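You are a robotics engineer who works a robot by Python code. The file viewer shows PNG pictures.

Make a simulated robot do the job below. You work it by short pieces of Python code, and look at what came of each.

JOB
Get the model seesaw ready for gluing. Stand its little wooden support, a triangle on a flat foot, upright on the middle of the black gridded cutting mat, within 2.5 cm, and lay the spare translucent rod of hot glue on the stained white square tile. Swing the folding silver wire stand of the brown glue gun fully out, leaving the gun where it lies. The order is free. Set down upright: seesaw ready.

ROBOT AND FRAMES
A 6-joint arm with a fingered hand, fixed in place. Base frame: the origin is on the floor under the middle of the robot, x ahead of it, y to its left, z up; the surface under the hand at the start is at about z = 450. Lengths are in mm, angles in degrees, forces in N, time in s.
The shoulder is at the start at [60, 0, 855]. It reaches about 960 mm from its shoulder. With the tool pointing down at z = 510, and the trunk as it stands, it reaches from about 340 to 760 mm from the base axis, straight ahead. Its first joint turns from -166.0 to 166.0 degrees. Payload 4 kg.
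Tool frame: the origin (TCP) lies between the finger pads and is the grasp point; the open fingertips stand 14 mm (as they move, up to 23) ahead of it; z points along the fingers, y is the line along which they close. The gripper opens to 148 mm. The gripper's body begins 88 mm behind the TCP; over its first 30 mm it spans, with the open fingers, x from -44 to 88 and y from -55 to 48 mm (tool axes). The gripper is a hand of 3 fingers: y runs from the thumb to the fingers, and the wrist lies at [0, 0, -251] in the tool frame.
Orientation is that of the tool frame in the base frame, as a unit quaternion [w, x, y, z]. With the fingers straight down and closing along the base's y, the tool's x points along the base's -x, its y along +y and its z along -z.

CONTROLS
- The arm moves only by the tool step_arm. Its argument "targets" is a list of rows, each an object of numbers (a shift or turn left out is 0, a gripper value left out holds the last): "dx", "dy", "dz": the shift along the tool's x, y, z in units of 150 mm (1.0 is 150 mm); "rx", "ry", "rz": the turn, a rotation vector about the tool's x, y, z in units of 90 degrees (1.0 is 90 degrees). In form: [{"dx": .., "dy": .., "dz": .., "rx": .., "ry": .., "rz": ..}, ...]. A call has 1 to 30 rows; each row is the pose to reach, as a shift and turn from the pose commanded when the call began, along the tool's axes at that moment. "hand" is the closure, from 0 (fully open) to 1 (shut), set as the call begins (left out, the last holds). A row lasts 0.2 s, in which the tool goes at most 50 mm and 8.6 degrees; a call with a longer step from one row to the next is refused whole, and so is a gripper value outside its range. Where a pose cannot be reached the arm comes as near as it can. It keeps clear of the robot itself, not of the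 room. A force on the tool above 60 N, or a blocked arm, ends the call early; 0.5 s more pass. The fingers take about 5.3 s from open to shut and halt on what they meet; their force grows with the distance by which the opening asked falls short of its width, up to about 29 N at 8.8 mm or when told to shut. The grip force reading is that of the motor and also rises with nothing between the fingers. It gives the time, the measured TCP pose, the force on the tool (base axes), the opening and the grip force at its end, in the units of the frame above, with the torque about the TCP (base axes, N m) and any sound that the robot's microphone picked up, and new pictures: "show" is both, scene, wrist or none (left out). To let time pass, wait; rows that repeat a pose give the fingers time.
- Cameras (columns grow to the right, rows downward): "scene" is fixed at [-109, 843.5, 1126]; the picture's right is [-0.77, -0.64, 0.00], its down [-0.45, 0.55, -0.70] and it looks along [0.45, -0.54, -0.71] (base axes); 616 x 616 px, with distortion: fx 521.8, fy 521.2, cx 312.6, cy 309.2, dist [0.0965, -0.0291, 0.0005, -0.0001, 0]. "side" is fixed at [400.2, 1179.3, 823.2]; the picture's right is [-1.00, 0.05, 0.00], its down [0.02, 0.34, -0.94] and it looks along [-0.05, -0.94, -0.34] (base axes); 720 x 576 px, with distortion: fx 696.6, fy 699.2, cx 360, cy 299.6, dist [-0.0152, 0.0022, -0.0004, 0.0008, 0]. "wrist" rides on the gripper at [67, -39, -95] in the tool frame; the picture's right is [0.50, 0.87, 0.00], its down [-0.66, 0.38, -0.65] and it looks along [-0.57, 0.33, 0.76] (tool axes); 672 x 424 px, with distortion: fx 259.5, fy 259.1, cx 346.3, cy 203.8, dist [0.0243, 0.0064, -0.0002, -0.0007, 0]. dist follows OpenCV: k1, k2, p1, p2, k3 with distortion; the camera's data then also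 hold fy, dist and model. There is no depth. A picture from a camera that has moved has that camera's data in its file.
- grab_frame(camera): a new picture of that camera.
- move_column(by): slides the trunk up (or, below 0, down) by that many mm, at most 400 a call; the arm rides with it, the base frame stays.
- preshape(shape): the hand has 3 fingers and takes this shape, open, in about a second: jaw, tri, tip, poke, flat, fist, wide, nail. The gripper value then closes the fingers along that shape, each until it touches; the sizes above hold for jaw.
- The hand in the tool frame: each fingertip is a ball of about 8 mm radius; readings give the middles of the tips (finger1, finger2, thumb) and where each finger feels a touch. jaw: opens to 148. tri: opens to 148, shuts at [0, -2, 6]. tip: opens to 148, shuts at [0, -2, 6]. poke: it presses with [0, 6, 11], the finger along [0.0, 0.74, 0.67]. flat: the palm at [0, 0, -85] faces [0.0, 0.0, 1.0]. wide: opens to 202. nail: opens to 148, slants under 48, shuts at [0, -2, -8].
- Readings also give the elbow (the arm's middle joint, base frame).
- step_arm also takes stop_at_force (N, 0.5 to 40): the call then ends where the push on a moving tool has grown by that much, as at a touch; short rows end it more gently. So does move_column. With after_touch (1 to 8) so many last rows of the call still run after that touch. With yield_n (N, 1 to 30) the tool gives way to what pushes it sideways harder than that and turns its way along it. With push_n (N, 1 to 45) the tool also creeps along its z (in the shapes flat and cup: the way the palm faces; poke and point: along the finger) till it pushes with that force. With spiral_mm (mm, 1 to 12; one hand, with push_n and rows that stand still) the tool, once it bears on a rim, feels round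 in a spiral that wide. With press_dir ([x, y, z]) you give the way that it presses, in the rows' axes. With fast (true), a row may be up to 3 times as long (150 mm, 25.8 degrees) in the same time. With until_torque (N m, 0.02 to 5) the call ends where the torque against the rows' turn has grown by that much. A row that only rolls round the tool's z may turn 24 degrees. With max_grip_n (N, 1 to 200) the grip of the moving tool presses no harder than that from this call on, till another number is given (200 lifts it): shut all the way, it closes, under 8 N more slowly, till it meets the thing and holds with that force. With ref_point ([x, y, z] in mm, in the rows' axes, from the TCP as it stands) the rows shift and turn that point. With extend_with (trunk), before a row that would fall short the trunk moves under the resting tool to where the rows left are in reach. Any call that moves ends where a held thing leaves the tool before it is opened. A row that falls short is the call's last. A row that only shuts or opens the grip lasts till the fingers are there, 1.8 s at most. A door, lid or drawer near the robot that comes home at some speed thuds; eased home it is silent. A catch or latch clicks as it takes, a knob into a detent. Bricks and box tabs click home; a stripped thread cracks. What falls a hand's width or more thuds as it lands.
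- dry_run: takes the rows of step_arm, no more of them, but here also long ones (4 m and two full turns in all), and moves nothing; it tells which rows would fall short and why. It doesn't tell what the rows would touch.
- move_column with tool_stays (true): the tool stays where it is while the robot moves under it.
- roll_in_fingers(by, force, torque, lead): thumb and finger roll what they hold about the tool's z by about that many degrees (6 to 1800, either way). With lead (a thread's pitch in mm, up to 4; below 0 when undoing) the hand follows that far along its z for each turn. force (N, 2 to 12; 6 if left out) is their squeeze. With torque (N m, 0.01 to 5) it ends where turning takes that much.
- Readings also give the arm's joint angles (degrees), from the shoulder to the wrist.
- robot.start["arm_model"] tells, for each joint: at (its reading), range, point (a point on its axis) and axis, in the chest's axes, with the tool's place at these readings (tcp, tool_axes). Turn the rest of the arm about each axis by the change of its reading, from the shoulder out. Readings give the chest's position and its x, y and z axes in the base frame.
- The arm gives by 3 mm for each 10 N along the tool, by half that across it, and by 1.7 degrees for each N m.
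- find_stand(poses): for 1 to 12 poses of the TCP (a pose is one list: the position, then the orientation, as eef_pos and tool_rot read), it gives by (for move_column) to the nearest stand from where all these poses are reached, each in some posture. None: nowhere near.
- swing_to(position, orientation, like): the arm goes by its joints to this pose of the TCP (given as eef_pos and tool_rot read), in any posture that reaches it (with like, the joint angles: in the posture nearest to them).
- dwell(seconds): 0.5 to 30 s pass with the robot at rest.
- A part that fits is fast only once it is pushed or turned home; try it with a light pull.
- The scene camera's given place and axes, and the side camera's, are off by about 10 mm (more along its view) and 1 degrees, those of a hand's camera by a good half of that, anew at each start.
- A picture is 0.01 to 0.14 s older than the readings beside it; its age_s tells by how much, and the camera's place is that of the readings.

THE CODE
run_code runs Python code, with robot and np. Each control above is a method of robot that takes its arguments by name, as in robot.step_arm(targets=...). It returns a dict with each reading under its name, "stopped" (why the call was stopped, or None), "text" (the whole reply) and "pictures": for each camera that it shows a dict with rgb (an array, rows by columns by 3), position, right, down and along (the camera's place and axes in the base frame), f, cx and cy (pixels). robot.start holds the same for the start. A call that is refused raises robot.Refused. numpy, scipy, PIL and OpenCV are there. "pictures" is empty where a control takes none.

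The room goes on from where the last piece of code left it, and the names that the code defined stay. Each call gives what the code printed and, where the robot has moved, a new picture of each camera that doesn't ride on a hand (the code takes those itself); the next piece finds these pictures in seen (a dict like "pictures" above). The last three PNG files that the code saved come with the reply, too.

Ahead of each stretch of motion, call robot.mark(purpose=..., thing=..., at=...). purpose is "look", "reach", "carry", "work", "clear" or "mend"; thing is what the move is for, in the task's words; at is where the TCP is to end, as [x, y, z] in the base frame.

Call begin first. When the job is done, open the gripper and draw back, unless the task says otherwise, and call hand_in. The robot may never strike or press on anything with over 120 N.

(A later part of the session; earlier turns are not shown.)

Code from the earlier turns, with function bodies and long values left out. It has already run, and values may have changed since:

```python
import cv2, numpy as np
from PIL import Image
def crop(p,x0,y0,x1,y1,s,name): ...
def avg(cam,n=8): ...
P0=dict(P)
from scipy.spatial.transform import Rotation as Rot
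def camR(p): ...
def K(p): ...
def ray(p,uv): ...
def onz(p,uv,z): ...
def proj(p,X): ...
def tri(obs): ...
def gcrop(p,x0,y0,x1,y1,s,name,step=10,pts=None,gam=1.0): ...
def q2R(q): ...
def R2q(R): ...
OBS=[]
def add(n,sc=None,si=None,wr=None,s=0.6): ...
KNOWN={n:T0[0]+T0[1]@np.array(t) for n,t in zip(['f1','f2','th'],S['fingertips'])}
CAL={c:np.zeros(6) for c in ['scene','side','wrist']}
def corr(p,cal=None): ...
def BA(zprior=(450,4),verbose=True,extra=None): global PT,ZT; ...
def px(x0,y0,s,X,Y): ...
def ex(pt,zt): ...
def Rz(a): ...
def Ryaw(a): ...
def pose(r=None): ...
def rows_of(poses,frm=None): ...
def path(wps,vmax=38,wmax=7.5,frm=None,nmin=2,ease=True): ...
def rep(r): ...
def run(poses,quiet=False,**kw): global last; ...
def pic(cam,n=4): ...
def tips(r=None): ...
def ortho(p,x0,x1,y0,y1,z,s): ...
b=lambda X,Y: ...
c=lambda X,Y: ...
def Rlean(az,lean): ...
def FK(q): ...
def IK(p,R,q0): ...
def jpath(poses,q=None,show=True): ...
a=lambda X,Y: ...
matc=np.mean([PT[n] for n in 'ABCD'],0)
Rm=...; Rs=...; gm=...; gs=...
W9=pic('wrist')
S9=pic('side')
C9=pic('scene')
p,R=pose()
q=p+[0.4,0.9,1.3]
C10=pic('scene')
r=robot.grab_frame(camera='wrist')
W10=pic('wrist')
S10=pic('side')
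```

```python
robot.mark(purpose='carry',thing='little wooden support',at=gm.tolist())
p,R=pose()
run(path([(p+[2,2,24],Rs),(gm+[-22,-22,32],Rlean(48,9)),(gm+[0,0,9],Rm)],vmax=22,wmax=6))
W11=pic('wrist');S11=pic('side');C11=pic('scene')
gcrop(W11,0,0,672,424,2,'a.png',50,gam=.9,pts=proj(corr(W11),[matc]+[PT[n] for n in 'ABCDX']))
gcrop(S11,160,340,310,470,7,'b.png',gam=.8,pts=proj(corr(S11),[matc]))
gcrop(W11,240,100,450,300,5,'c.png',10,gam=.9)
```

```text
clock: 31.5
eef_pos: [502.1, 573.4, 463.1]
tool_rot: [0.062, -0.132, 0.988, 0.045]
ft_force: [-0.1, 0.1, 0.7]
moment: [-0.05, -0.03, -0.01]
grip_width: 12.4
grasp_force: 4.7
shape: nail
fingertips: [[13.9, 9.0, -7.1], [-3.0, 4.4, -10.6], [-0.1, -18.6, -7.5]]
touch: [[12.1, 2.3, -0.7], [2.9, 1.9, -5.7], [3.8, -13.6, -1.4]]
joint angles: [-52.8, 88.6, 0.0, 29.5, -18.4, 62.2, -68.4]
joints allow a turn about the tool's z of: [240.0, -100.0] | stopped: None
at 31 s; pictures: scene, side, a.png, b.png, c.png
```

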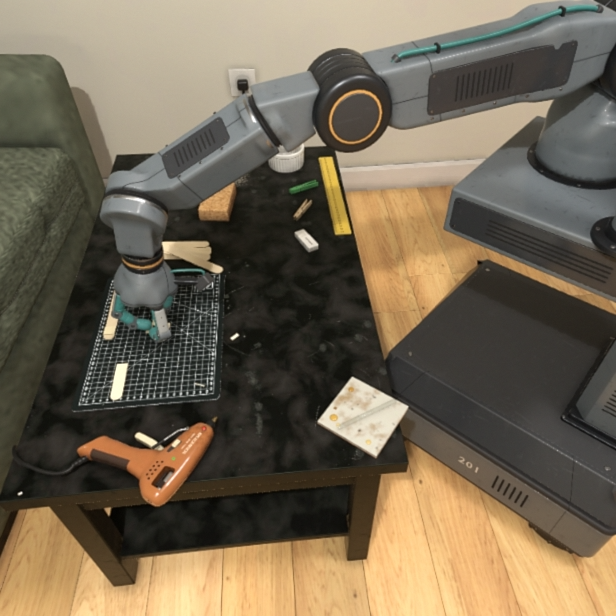

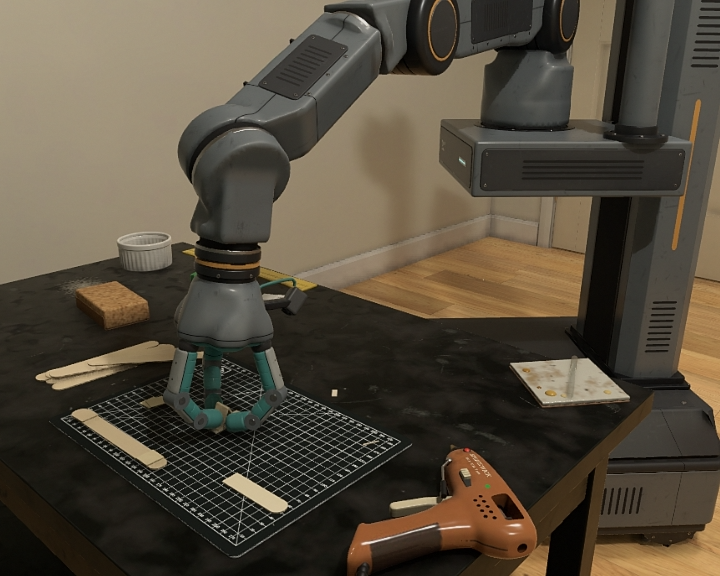

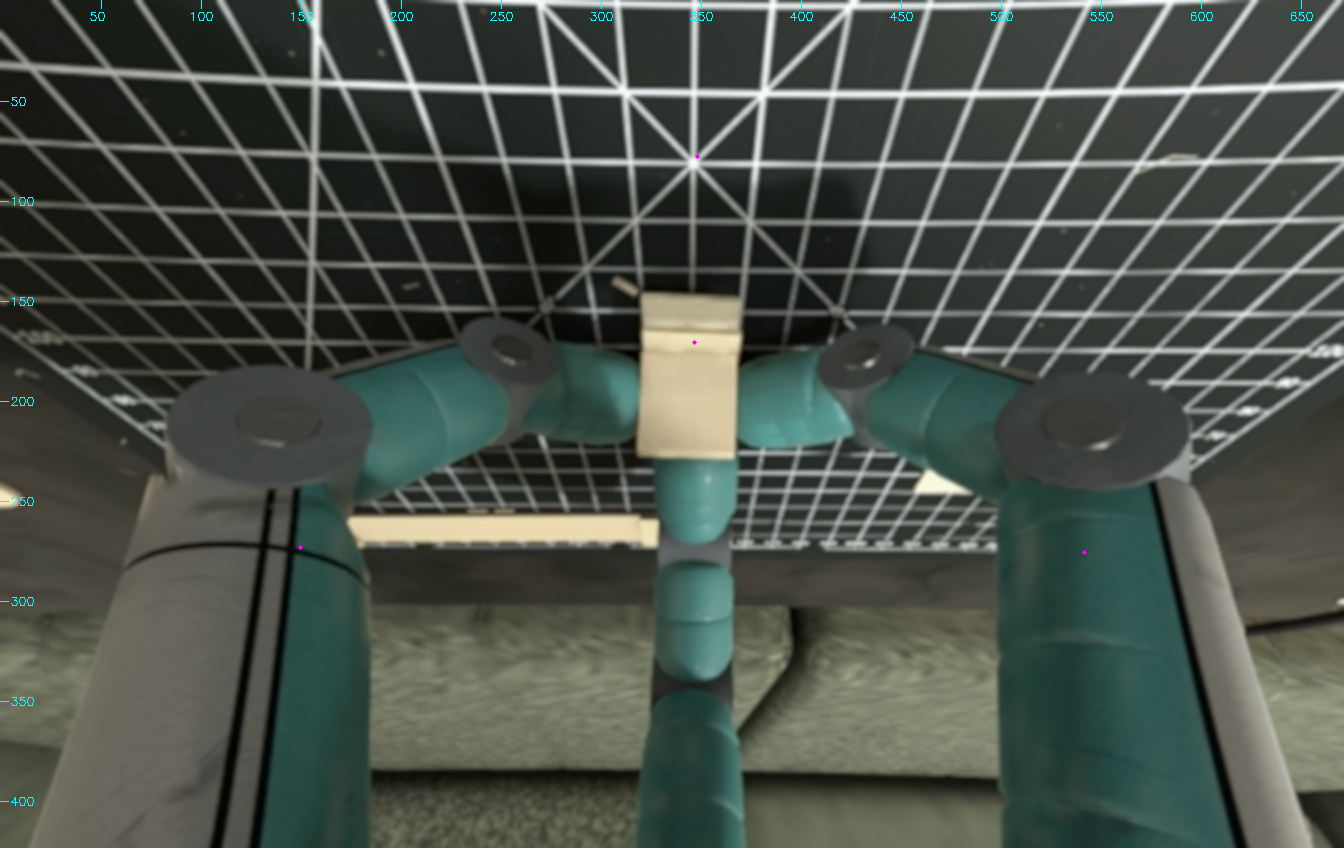

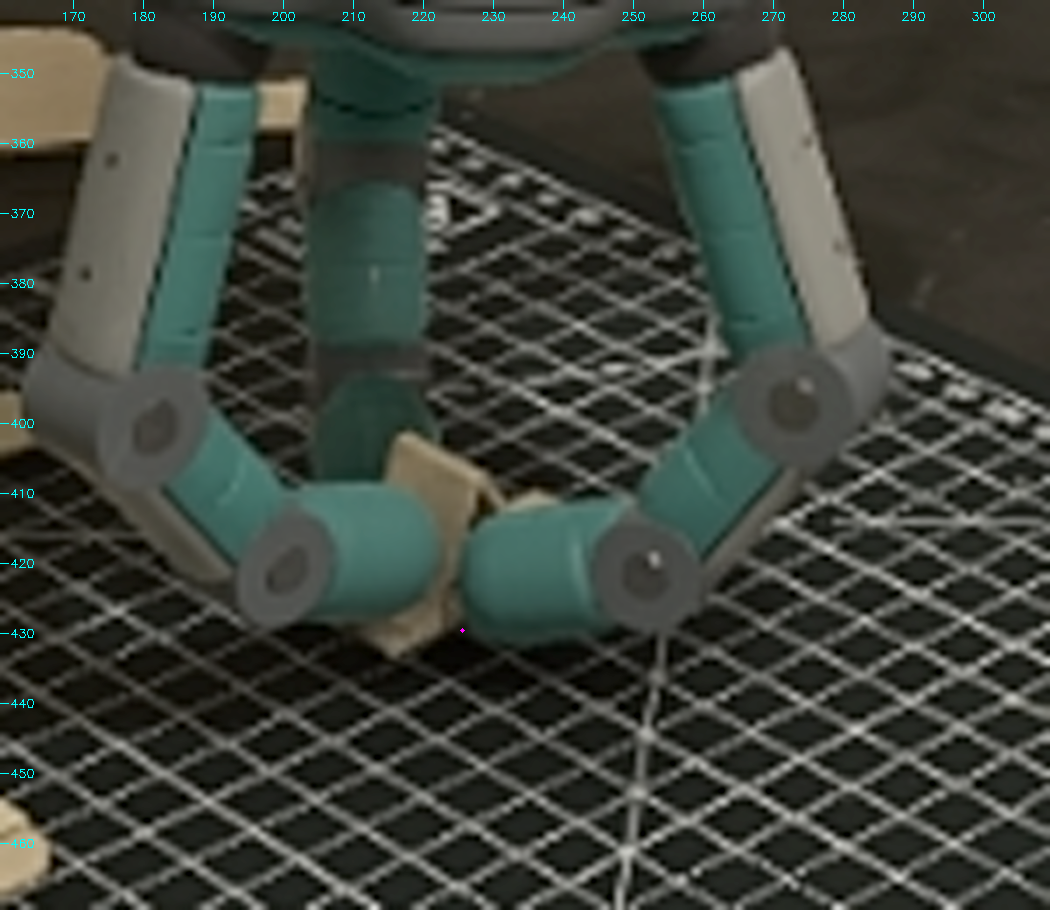

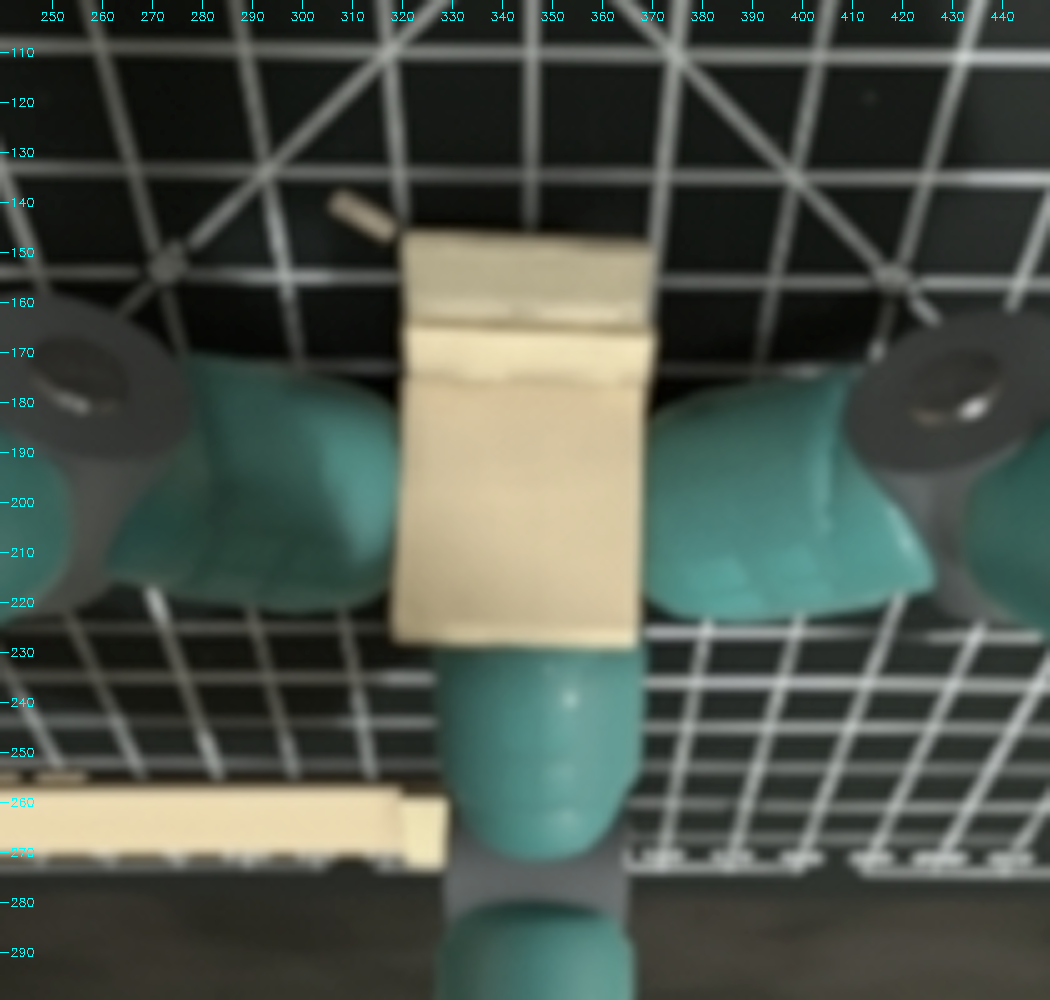

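```python
p,R=pose()
run([(np.array([p[0],p[1],z]),R) for z in (460,458,457,456.2,455.4,454.6,453.8,453,452.2)],stop_at_force=2.0)
W12=pic('wrist');S12=pic('side')
gcrop(S12,160,340,310,470,7,'b.png',gam=.8,pts=proj(corr(S12),[matc]))
gcrop(W12,240,100,450,300,5,'c.png',10,gam=.9)
```

```text
clock: 33.6
eef_pos: [502.9, 573.3, 455.0]
tool_rot: [0.062, -0.132, 0.988, 0.045]
ft_force: [0.5, 0.6, 1.6]
moment: [-0.01, -0.02, 0.02]
grip_width: 12.5
grasp_force: 5.2
shape: nail
fingertips: [[13.9, 9.0, -7.1], [-4.5, 3.3, -9.6], [-0.1, -18.6, -7.5]]
touch: [[12.4, 2.7, -1.3], [3.4, 4.4, -2.9], [3.7, -12.5, -1.5]]
joint angles: [-52.8, 89.9, 0.0, 28.2, -18.5, 62.3, -68.4]
joints allow a turn about the tool's z of: [240.0, -100.0]
stopped in row 8: the force on the tool changed by as much as was asked; the commanded pose now lies on the row's line, as far along as the tool got | stopped: stopped in row 8: the force on the tool changed by as much as was asked; the commanded pose now lies on the row's line, as far along as the tool got
at 34 s; pictures: scene, side, b.png, c.png
```

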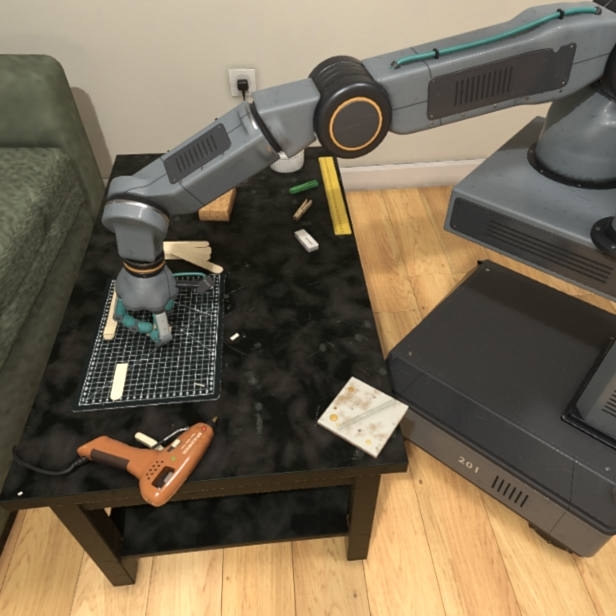

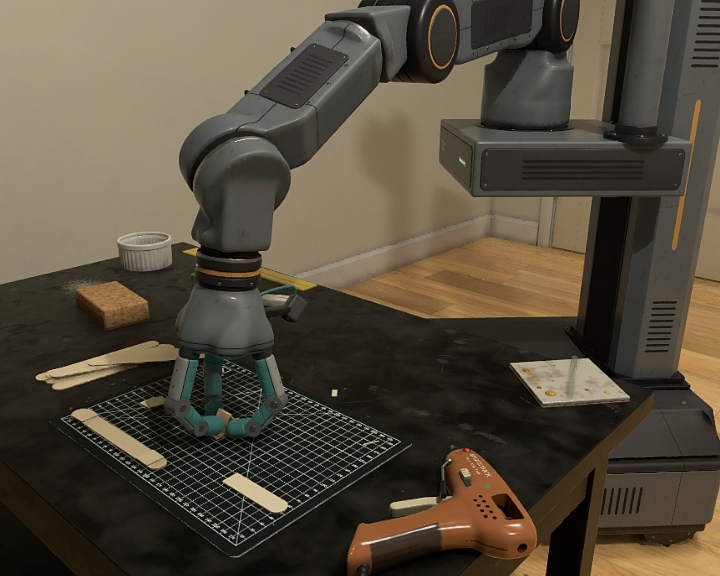

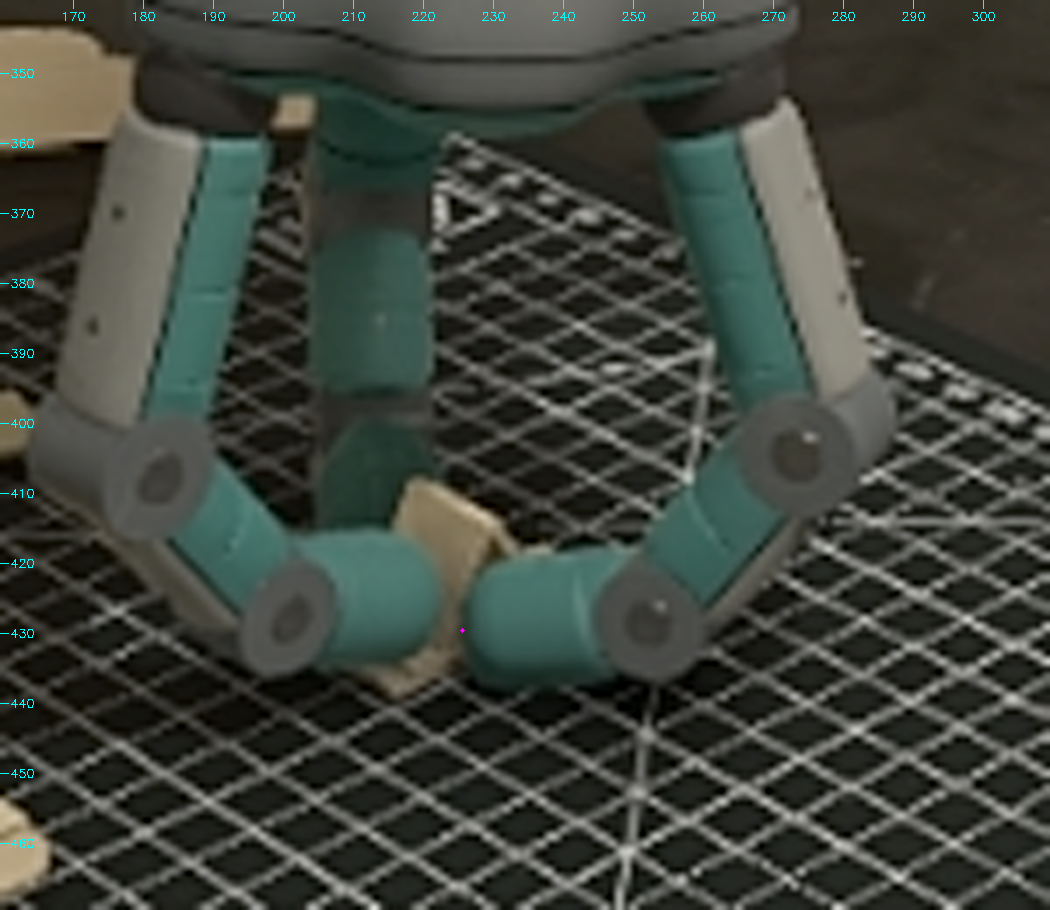

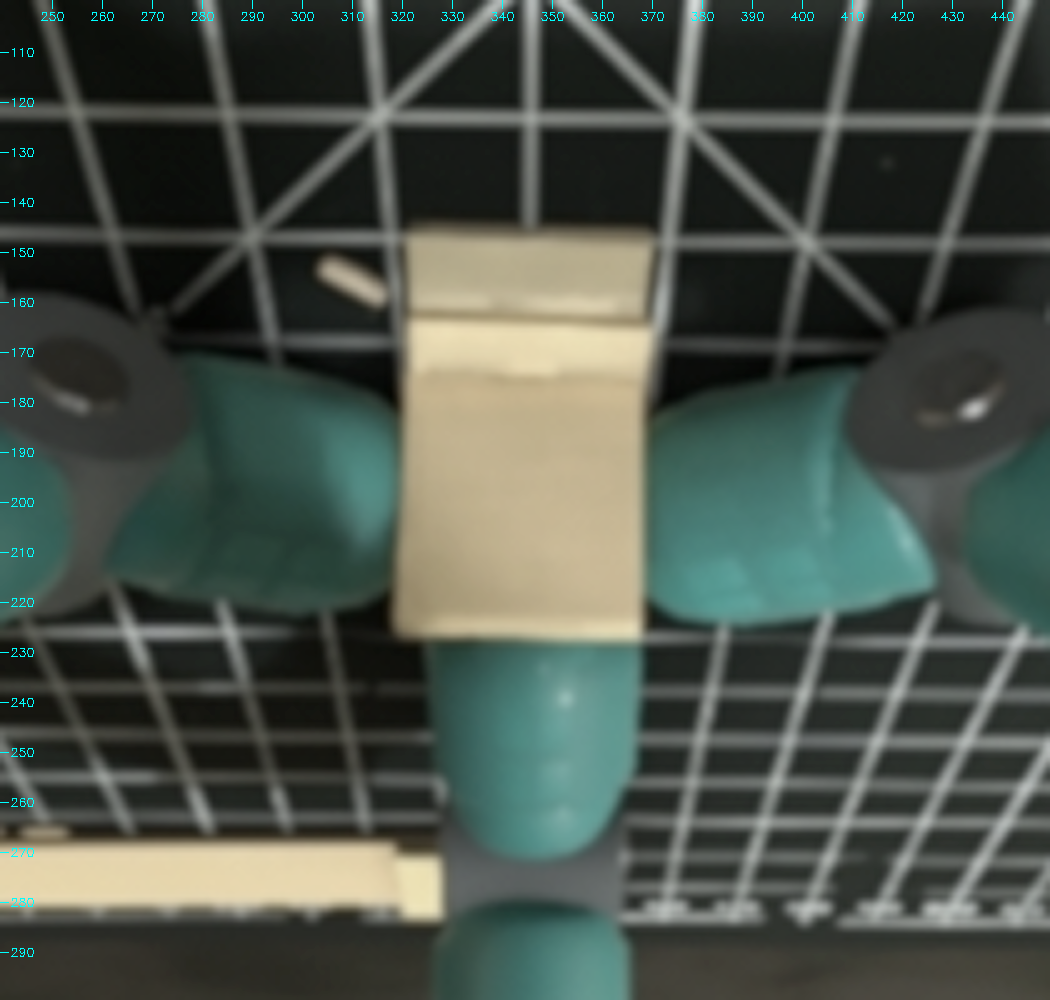

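```python
p,R=pose()
robot.mark(purpose='clear',thing='little wooden support',at=(p+[0,0,50]).tolist())
last=robot.step_arm(targets=[{'dz':0}],hand=0.74); rep(last)
if last['grip_width']>30:
    run([(p+[0,0,z],R) for z in (5,16,34,50)])
W13=pic('wrist');S13=pic('side');C13=pic('scene')
gcrop(S13,160,340,310,470,7,'b.png',gam=.8,pts=proj(corr(S13),[matc]))
gcrop(W13,0,0,672,424,2,'a.png',50,gam=.9)
```

```text
clock: 35.0
eef_pos: [502.8, 573.4, 454.9]
tool_rot: [0.062, -0.132, 0.988, 0.045]
ft_force: [0.7, 1.2, 1.6]
mean force: [0.05, 0.16, 1.01]
moment: [0.02, 0.0, -0.01]
grip_width: 39.6
grasp_force: 3.9
shape: nail
fingertips: [[22.8, 14.3, -8.0], [-24.2, 13.5, -7.8], [0.0, -28.2, -8.1]]
touch: [[21.7, 7.5, -0.3], -, -]
joint angles: [-52.8, 89.9, 0.0, 28.2, -18.4, 62.3, -68.4]
joints allow a turn about the tool's z of: [240.0, -100.0] | stopped: None
clock: 35.7
eef_pos: [502.5, 572.2, 459.1]
tool_rot: [0.062, -0.132, 0.988, 0.045]
ft_force: [0.7, -0.9, 0.4]
moment: [0.02, 0.0, -0.02]
grip_width: 37.0
grasp_force: 0.1
shape: nail
fingertips: [[22.8, 14.3, -8.0], [-23.4, 14.6, -7.7], [0.2, -27.2, -8.1]]
joint angles: [-52.8, 89.0, 0.0, 29.4, -18.3, 61.8, -68.3]
joints allow a turn about the tool's z of: [240.0, -100.0]
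stopped in row 1: the held thing left the tool; the commanded pose is now the measured one | stopped: stopped in row 1: the held thing left the tool; the commanded pose is now the measured one
at 36 s; pictures: scene, side, b.png, a.png
```

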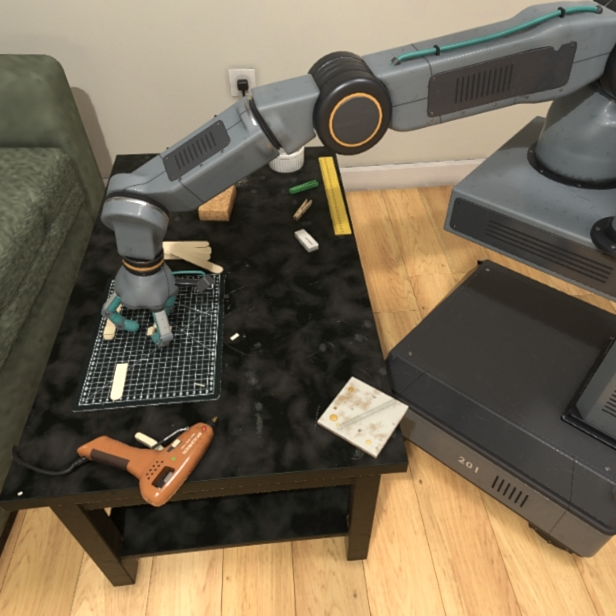

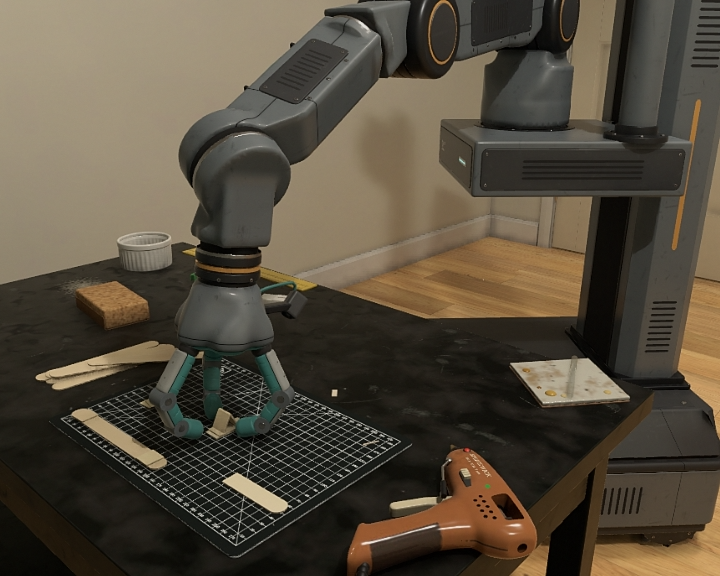

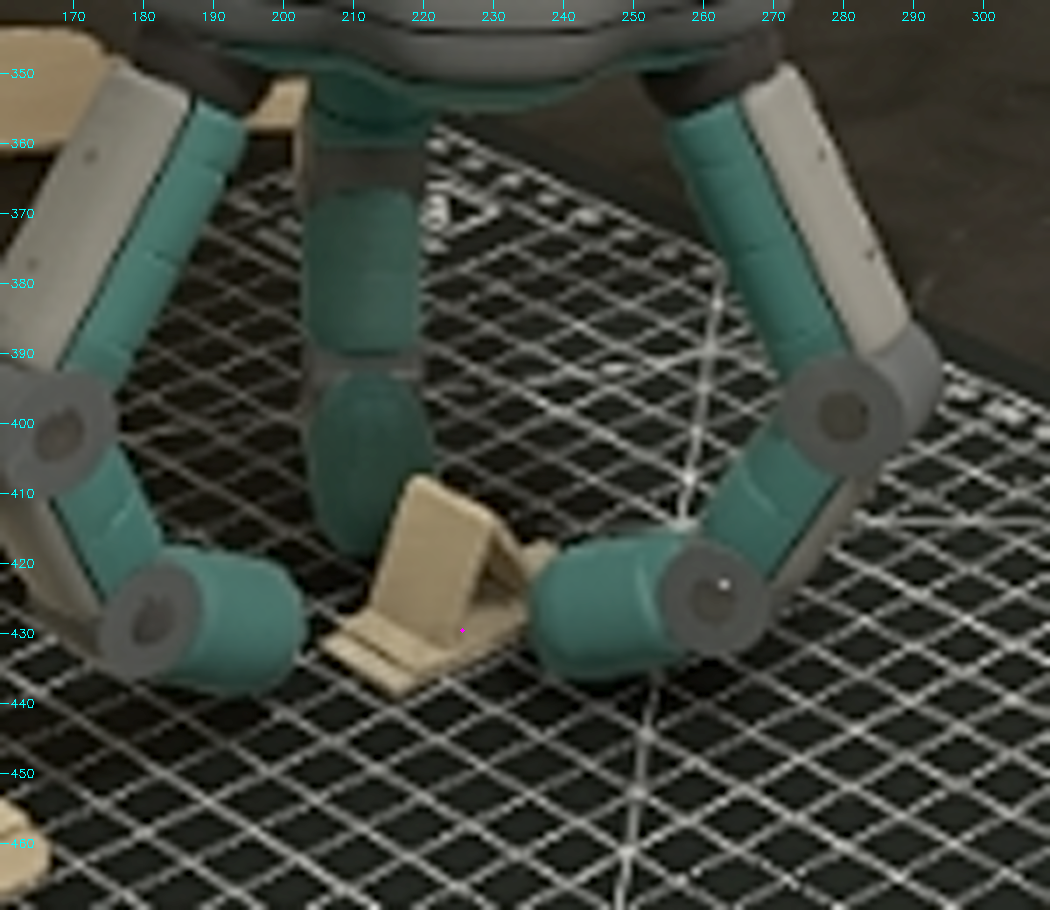

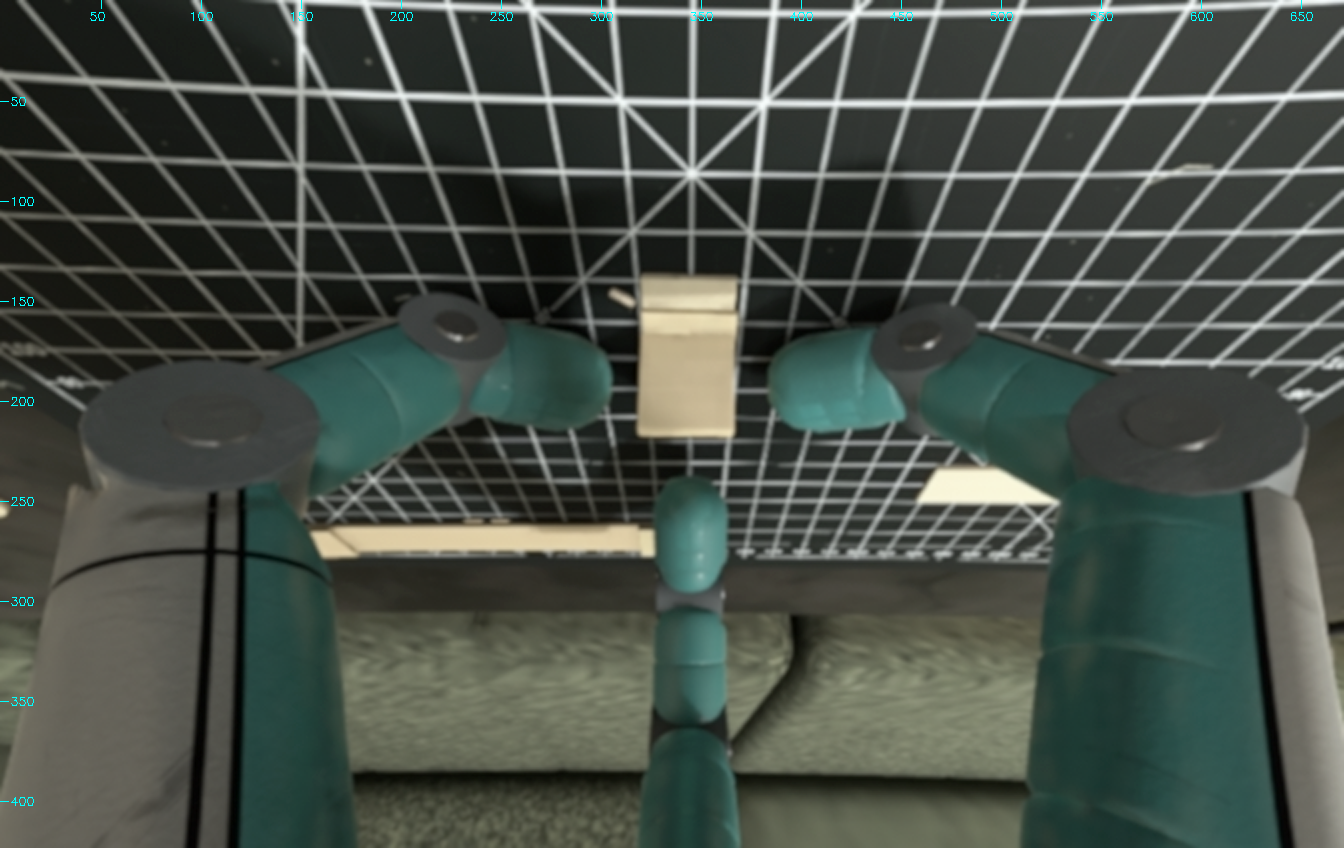

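```python
p,R=pose()
up=p+[-25,-5,75]
robot.mark(purpose='clear',thing='little wooden support',at=up.tolist())
run(path([(p+[0,0,28],R),(up,R)],vmax=20),quiet=True); print(last['eef_pos'],last['stopped'])
if last['stopped'] is None:
    robot.mark(purpose='reach',thing='folding silver wire stand of the glue gun',at=[294.,704.,487.])
    last=robot.preshape(shape='poke'); rep(last)
W13=pic('wrist');S13=pic('side');C13=pic('scene')
gcrop(S13,140,250,350,460,5,'b.png',gam=.8,pts=proj(corr(S13),tips()))
gcrop(W13,0,0,672,424,2,'a.png',50,gam=.9,pts=proj(corr(W13),tips()))
gcrop(C13,80,210,230,360,6,'c.png',gam=.8,pts=proj(corr(C13),tips()))
```

```text
[477.5, 567.9, 533.6] None
clock: 39.1
eef_pos: [477.3, 568.0, 534.1]
tool_rot: [0.062, -0.132, 0.988, 0.045]
ft_force: [0.0, 0.0, 0.1]
moment: [-0.03, -0.04, 0.02]
grip_width: 0.1
grasp_force: 0.1
shape: poke
fingertips: [[15.3, 8.6, -29.4], [-15.4, 7.7, -30.7], [0.3, 2.7, 5.4]]
joint angles: [-54.2, 73.7, 0.0, 50.6, -16.6, 54.8, -64.3] | stopped: None
at 39 s; pictures: scene, side, b.png, a.png, c.png
```

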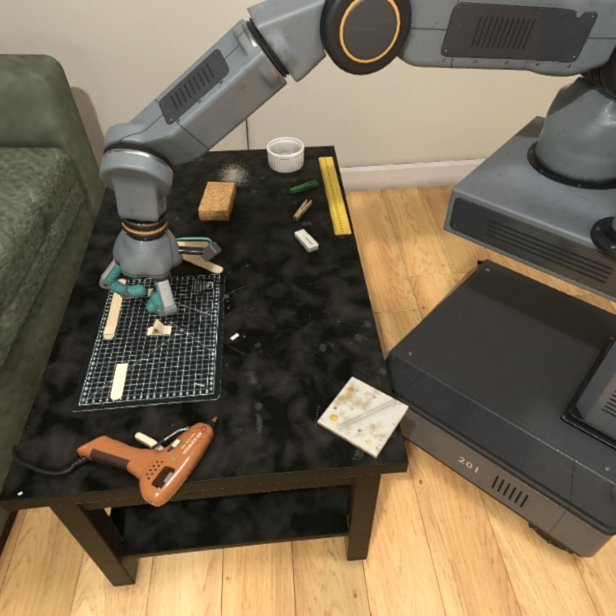

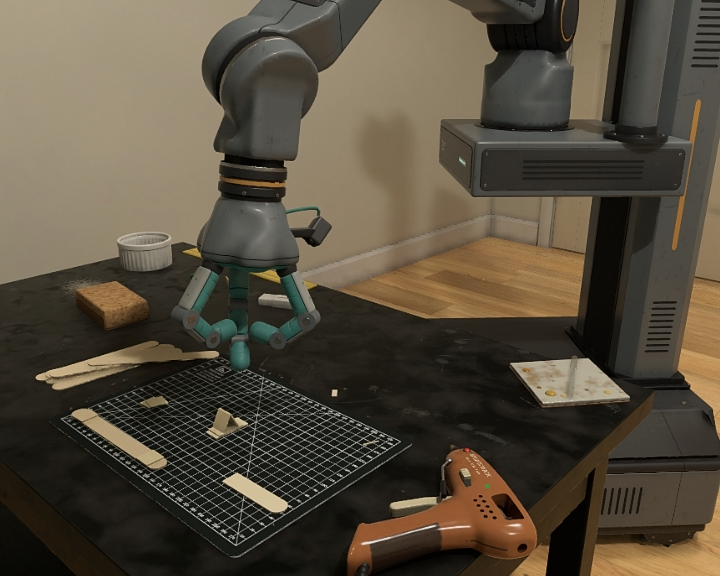

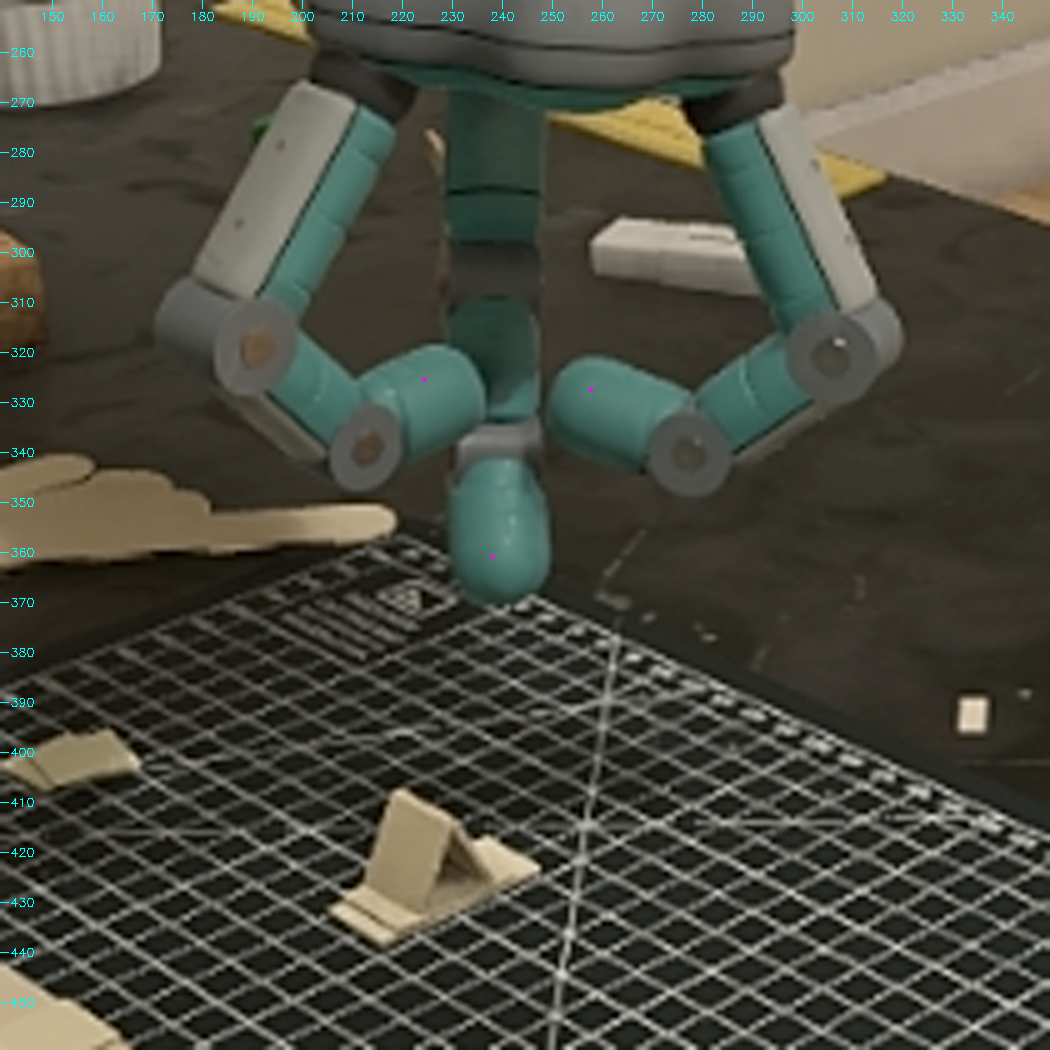

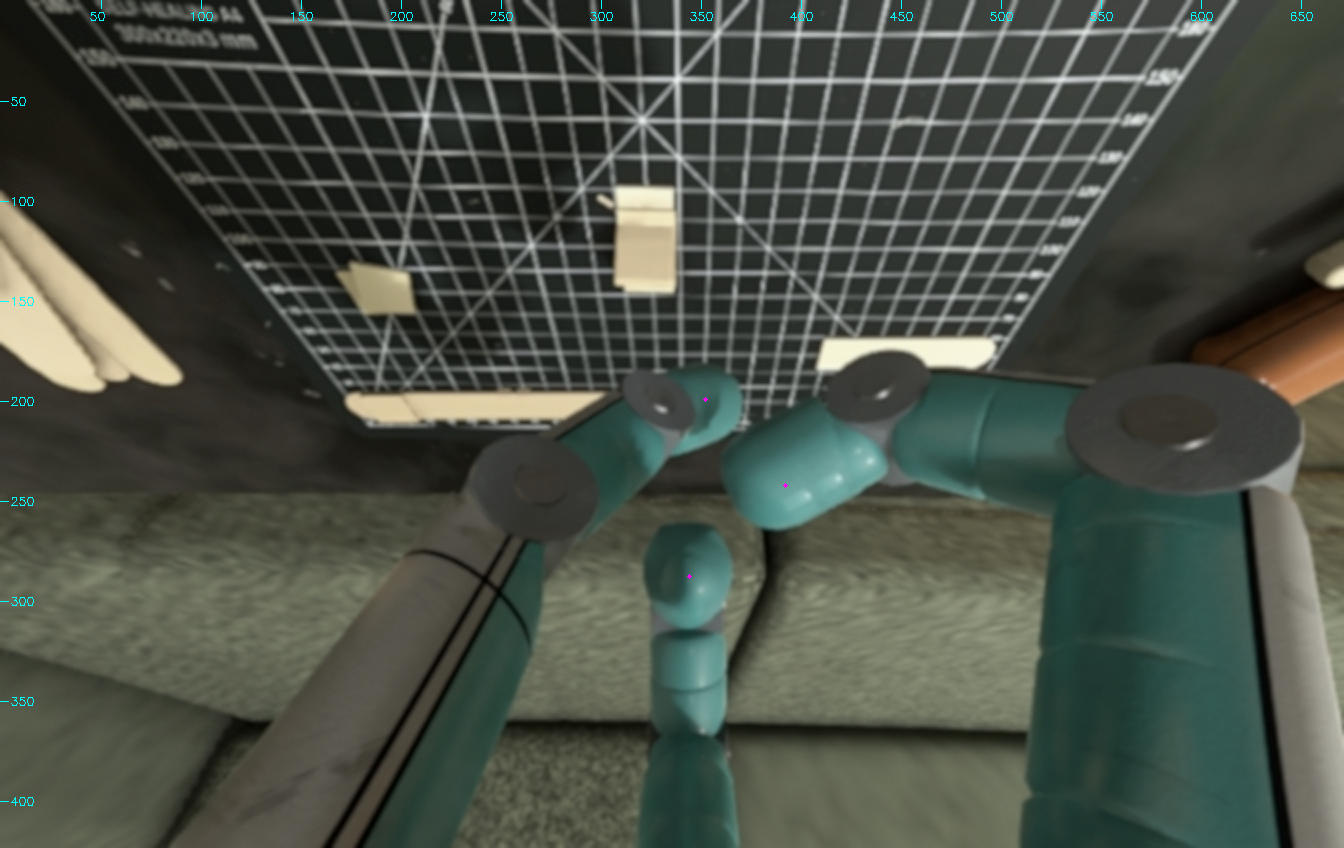

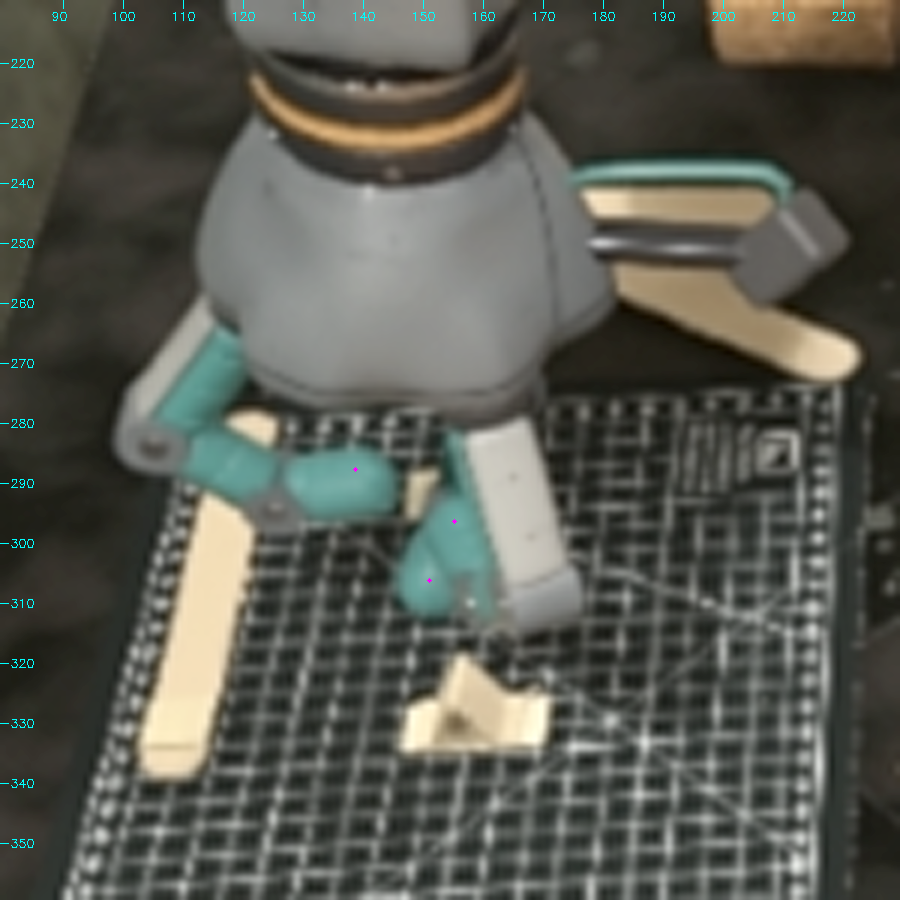

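```python
OBS.append(('X',W13,np.array(px(0,0,2,642,120)),1.)); OBS.append(('X',W11,np.array(px(0,0,2,693,162)),1.5))
p,R=pose(); TH=np.array([0.3,2.7,5.4])
KNOWN['pk']=p+R@TH
OBS.append(('pk',S13,np.array(px(140,250,5,499,556)),.8))
a=lambda X,Y:px(125,410,15,X,Y); b=lambda X,Y:px(340,430,6,X,Y)
add('pivot',a(938,270),b(659,182)); add('bend',a(810,305),b(616,218),s=1); add('sleeve',a(585,455),b(619,303)); add('end',a(415,570),b(627,398),s=1)
a=lambda X,Y:px(60,400,7,X,Y)
add('nozzle',a(1100,118),b(668,88)); add('rear',a(625,712),b(1093,709)); add('switch',a(812,303),b(750,255))
BA(zprior=(449.6,.5),extra=ex,verbose=False); print(CAL,ZT)
GN=['pivot','bend','sleeve','end','nozzle','rear','switch','red','green']
for n in GN: print(n,PT[n])
s,c,w=corr(S13),corr(C13),corr(W13)
print('f1 dist joint',R.T@(tri([(s,px(140,250,5,690,445)),(c,px(80,210,6,492,600))])[0]-p))
print('f2 dist joint',R.T@(tri([(s,px(140,250,5,368,449)),(c,px(80,210,6,275,507))])[0]-p))
print('f2 mid joint',R.T@(tri([(s,px(140,250,5,257,348)),(c,px(80,210,6,153,447))])[0]-p))
def RL(yaw,az,lean): return Rot.from_rotvec(np.radians(lean)*np.array([np.sin(np.radians(az)),-np.cos(np.radians(az)),0])).as_matrix()@Ryaw(yaw)
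fw=PT['nozzle']-PT['rear']; fw[2]=0; fw/=np.linalg.norm(fw); dn=np.array([-fw[1],fw[0],0]); print(fw,dn)
for n in GN: print(n,round((PT[n]-PT['pivot'])@fw,1),round((PT[n]-PT['pivot'])@dn,1))
ball=PT['pivot']-38*fw+9.5*dn; ball[2]=481.5
Rg=RL(-150,100,22); tg=ball-Rg@TH; print(ball,tg)
pl=path([([395,640,545],RL(-65,80,17)),(tg+[8,-4,45],RL(-142,99,21.5)),(tg+[0,0,24],Rg)],wmax=8)
jpath(pl+[(tg,Rg),(tg+[40,-40,0],Rg),(tg+[25,-75,0],Rg)]); print(len(pl),robot.dry_run(targets=rows_of(pl+[(tg,Rg),(tg+[40,-40,0],Rg),(tg+[25,-75,0],Rg)]))['text'])
Image.fromarray(ortho(corr(P0['scene']),230,370,610,770,478,6)).save('a.png')
```

```text
{'scene': array([-10.16,   4.  ,  -4.71,   0.14,   0.74,   0.02]), 'side': array([ 1.97,  8.05, 12.86,  0.22, -0.32,  0.27]), 'wrist': array([ 0.88, -3.73,  6.75,  0.27, -0.19,  0.03])} 449.5063570883462
pivot [291.7  666.49 478.13]
bend [299.15 675.78 478.27]
sleeve [302.5  698.83 480.2 ]
end [304.65 716.34 478.23]
nozzle [281.6  622.56 465.43]
rear [254.52 763.26 465.3 ]
switch [283.76 692.5  483.02]
red [273.91 651.79 478.34]
green [268.89 709.23 481.22]
f1 dist joint [ 32.48  18.96 -21.3 ]
f2 dist joint [-28.39  23.68 -23.23]
f2 mid joint [-49.92  38.65 -45.54]
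[ 0.19 -0.98  0.  ] [0.98 0.19 0.  ]
pivot 0.0 0.0
bend -7.7 9.1
sleeve -29.7 16.7
end -46.5 22.1
nozzle 41.2 -18.2
rear -102.1 -18.2
switch -27.0 -2.9
red 11.1 -20.3
green -46.3 -14.3
[293.85 705.6  481.5 ] [292.62 705.62 487.42]
[474. 571. 535.] [-54.  74.   0.  49. -16.  56. -61.] 0.0
[468. 577. 537.] [-55.  74.  -0.  49. -15.  56. -55.] 0.0
[461. 584. 539.] [-55.  74.  -0.  49. -14.  56. -48.] 0.0
[453. 592. 540.] [-56.  74.  -0.  49. -12.  56. -41.] 0.0
[445. 598. 541.] [-56.  74.  -0.  49. -11.  55. -33.] 0.0
[438. 605. 542.] [-57.  74.  -0.  50.  -9.  54. -26.] 0.0
[430. 612. 543.] [-57.  73.  -0.  51.  -7.  52. -18.] 0.0
[422. 619. 544.] [-58.  73.  -0.  52.  -6.  50. -10.] 0.0
[413. 626. 545.] [-59.  72.  -0.  53.  -4.  48.  -1.] 0.0
[405. 632. 545.] [-59.  72.   0.  55.  -3.  45.   7.] 0.0
[397. 639. 545.] [-60.  71.  -0.  56.  -2.  43.  16.] 0.0
[388. 645. 545.] [-61.  72.  -0.  55.  -1.  44.  24.] 0.0
[379. 652. 545.] [-62.  72.  -0.  54.  -1.  45.  31.] 0.0
[369. 659. 544.] [-62.  73.  -0.  53.  -0.  46.  39.] 0.0
[359. 665. 544.] [-63.  73.  -0.  52.   0.  46.  47.] 0.0
[350. 672. 543.] [-64.  74.  -0.  51.   1.  47.  54.] 0.0
[340. 678. 542.] [-64.  74.  -0.  51.   2.  46.  62.] 0.0
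[330. 684. 540.] [-65.  74.  -0.  51.   3.  46.  70.] 0.0
[321. 690. 538.] [-66.  75.  -0.  51.   5.  45.  77.] 0.0
[311. 696. 536.] [-67.  75.  -0.  51.   6.  44.  85.] 0.0
[303. 700. 533.] [-67.  75.  -0.  51.   7.  43.  93.] 0.0
[296. 704. 523.] [-68.  76.  -0.  51.   9.  42.  99.] 0.0
[293. 706. 511.] [-68.  78.  -0.  50.   9.  41. 103.] 0.0
[293. 706. 487.] [-68.  81.  -0.  47.  10.  40. 102.] 0.0
[333. 666. 487.] [-63.  77.  -0.  57.  17.  36.  94.] 0.0
[318. 631. 487.] [-63.  71.  -0.  71.  28.  27.  86.] 0.0
23 every row is in reach
fingertips at the last pose, as now bent (base frame): [[337.0, 619.0, 513.0], [311.0, 605.0, 511.0], [319.0, 629.0, 482.0]]
at 39 s; pictures: scene, side, a.png
```

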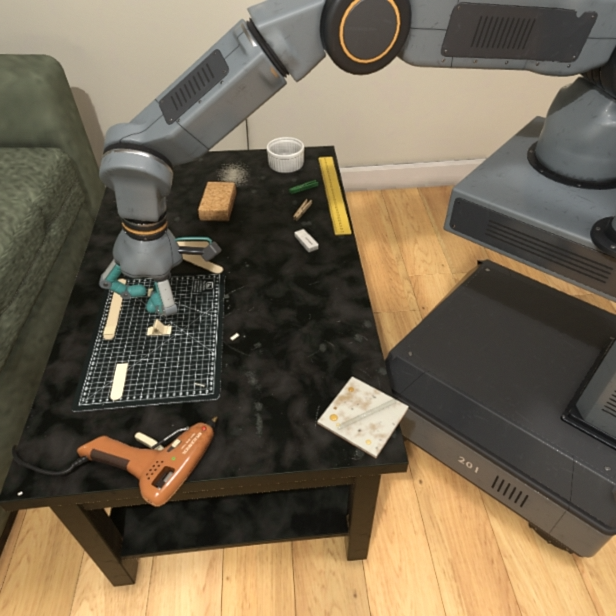

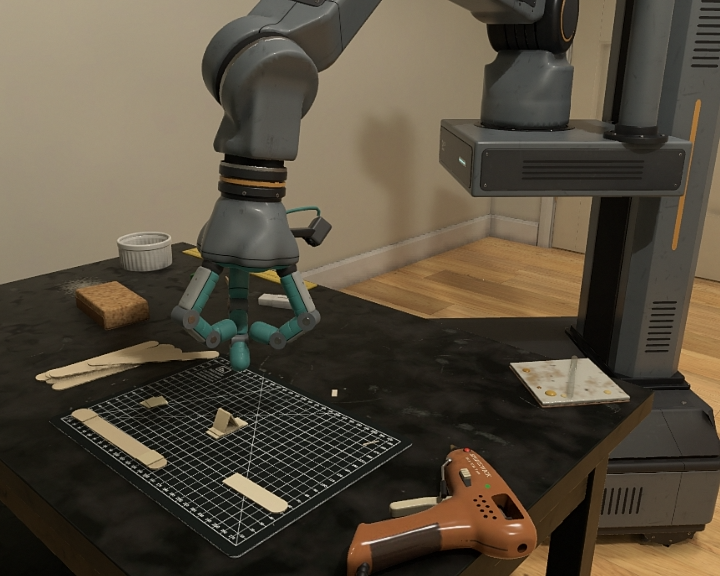

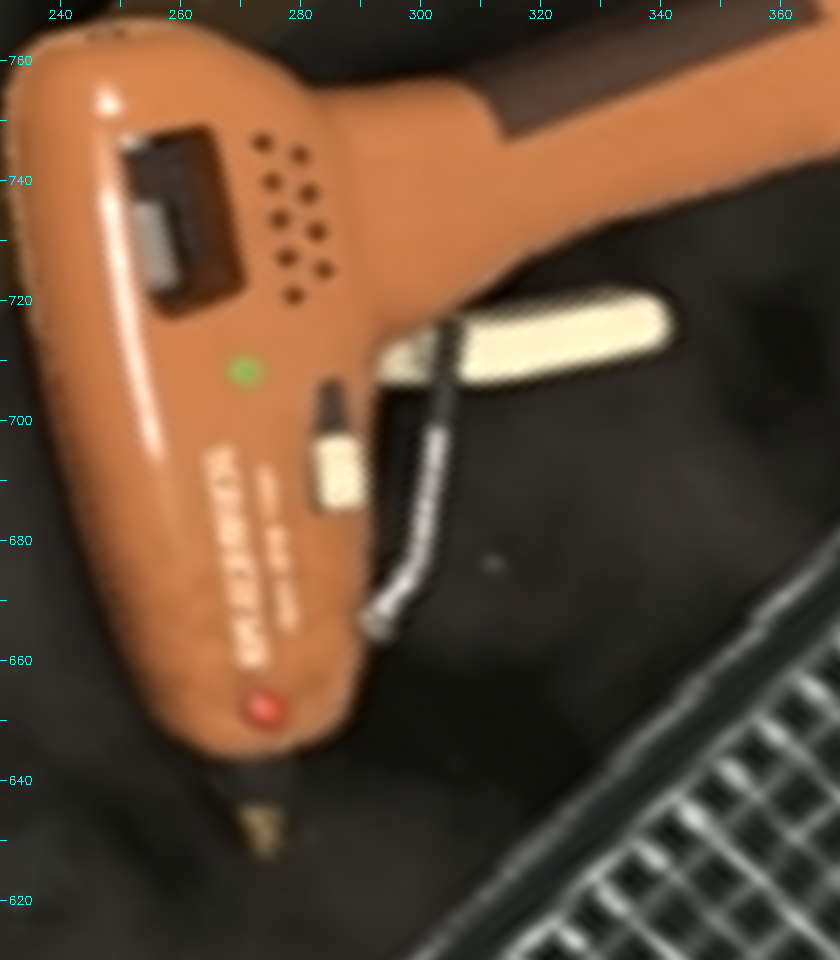

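```python
ball=PT['pivot']-40*fw+10*dn; ball[2]=481.5; tg=ball-Rg@TH
robot.mark(purpose='reach',thing='folding silver wire stand of the glue gun',at=tg.tolist())
pl=path([([395,640,545],RL(-65,80,17)),(tg+[8,-4,45],RL(-142,99,21.5)),(tg+[0,0,24],Rg)],wmax=8)
run(pl); print(tips())
W14=pic('wrist',6);S14=pic('side',6);C14=pic('scene',6)
pts=[PT[n] for n in GN]+[tips()[2],ball]
gcrop(W14,190,40,510,330,4,'a.png',20,gam=.8,pts=proj(corr(W14),pts))
gcrop(S14,380,390,530,530,7,'b.png',gam=.8,pts=proj(corr(S14),pts))
gcrop(C14,110,380,230,490,9,'c.png',gam=.8,pts=proj(corr(C14),pts))
```

```text
clock: 44.4
eef_pos: [292.5, 706.9, 511.6]
tool_rot: [-0.19, 0.948, 0.256, 0.016]
ft_force: [-0.3, 0.0, 0.4]
moment: [0.02, -0.01, -0.02]
grip_width: 0.1
grasp_force: 0.1
shape: poke
fingertips: [[16.0, 8.7, -32.0], [-16.0, 9.9, -33.0], [0.7, 1.8, 5.5]]
joint angles: [-67.9, 77.3, 0.0, 49.8, 9.4, 41.5, 102.3]
joints allow a turn about the tool's z of: [70.0, -270.0] | stopped: None
[[312.81 695.85 540.25]
 [285.67 679.2  536.68]
 [293.62 707.83 505.96]]
at 44 s; pictures: scene, side, a.png, b.png, c.png
```

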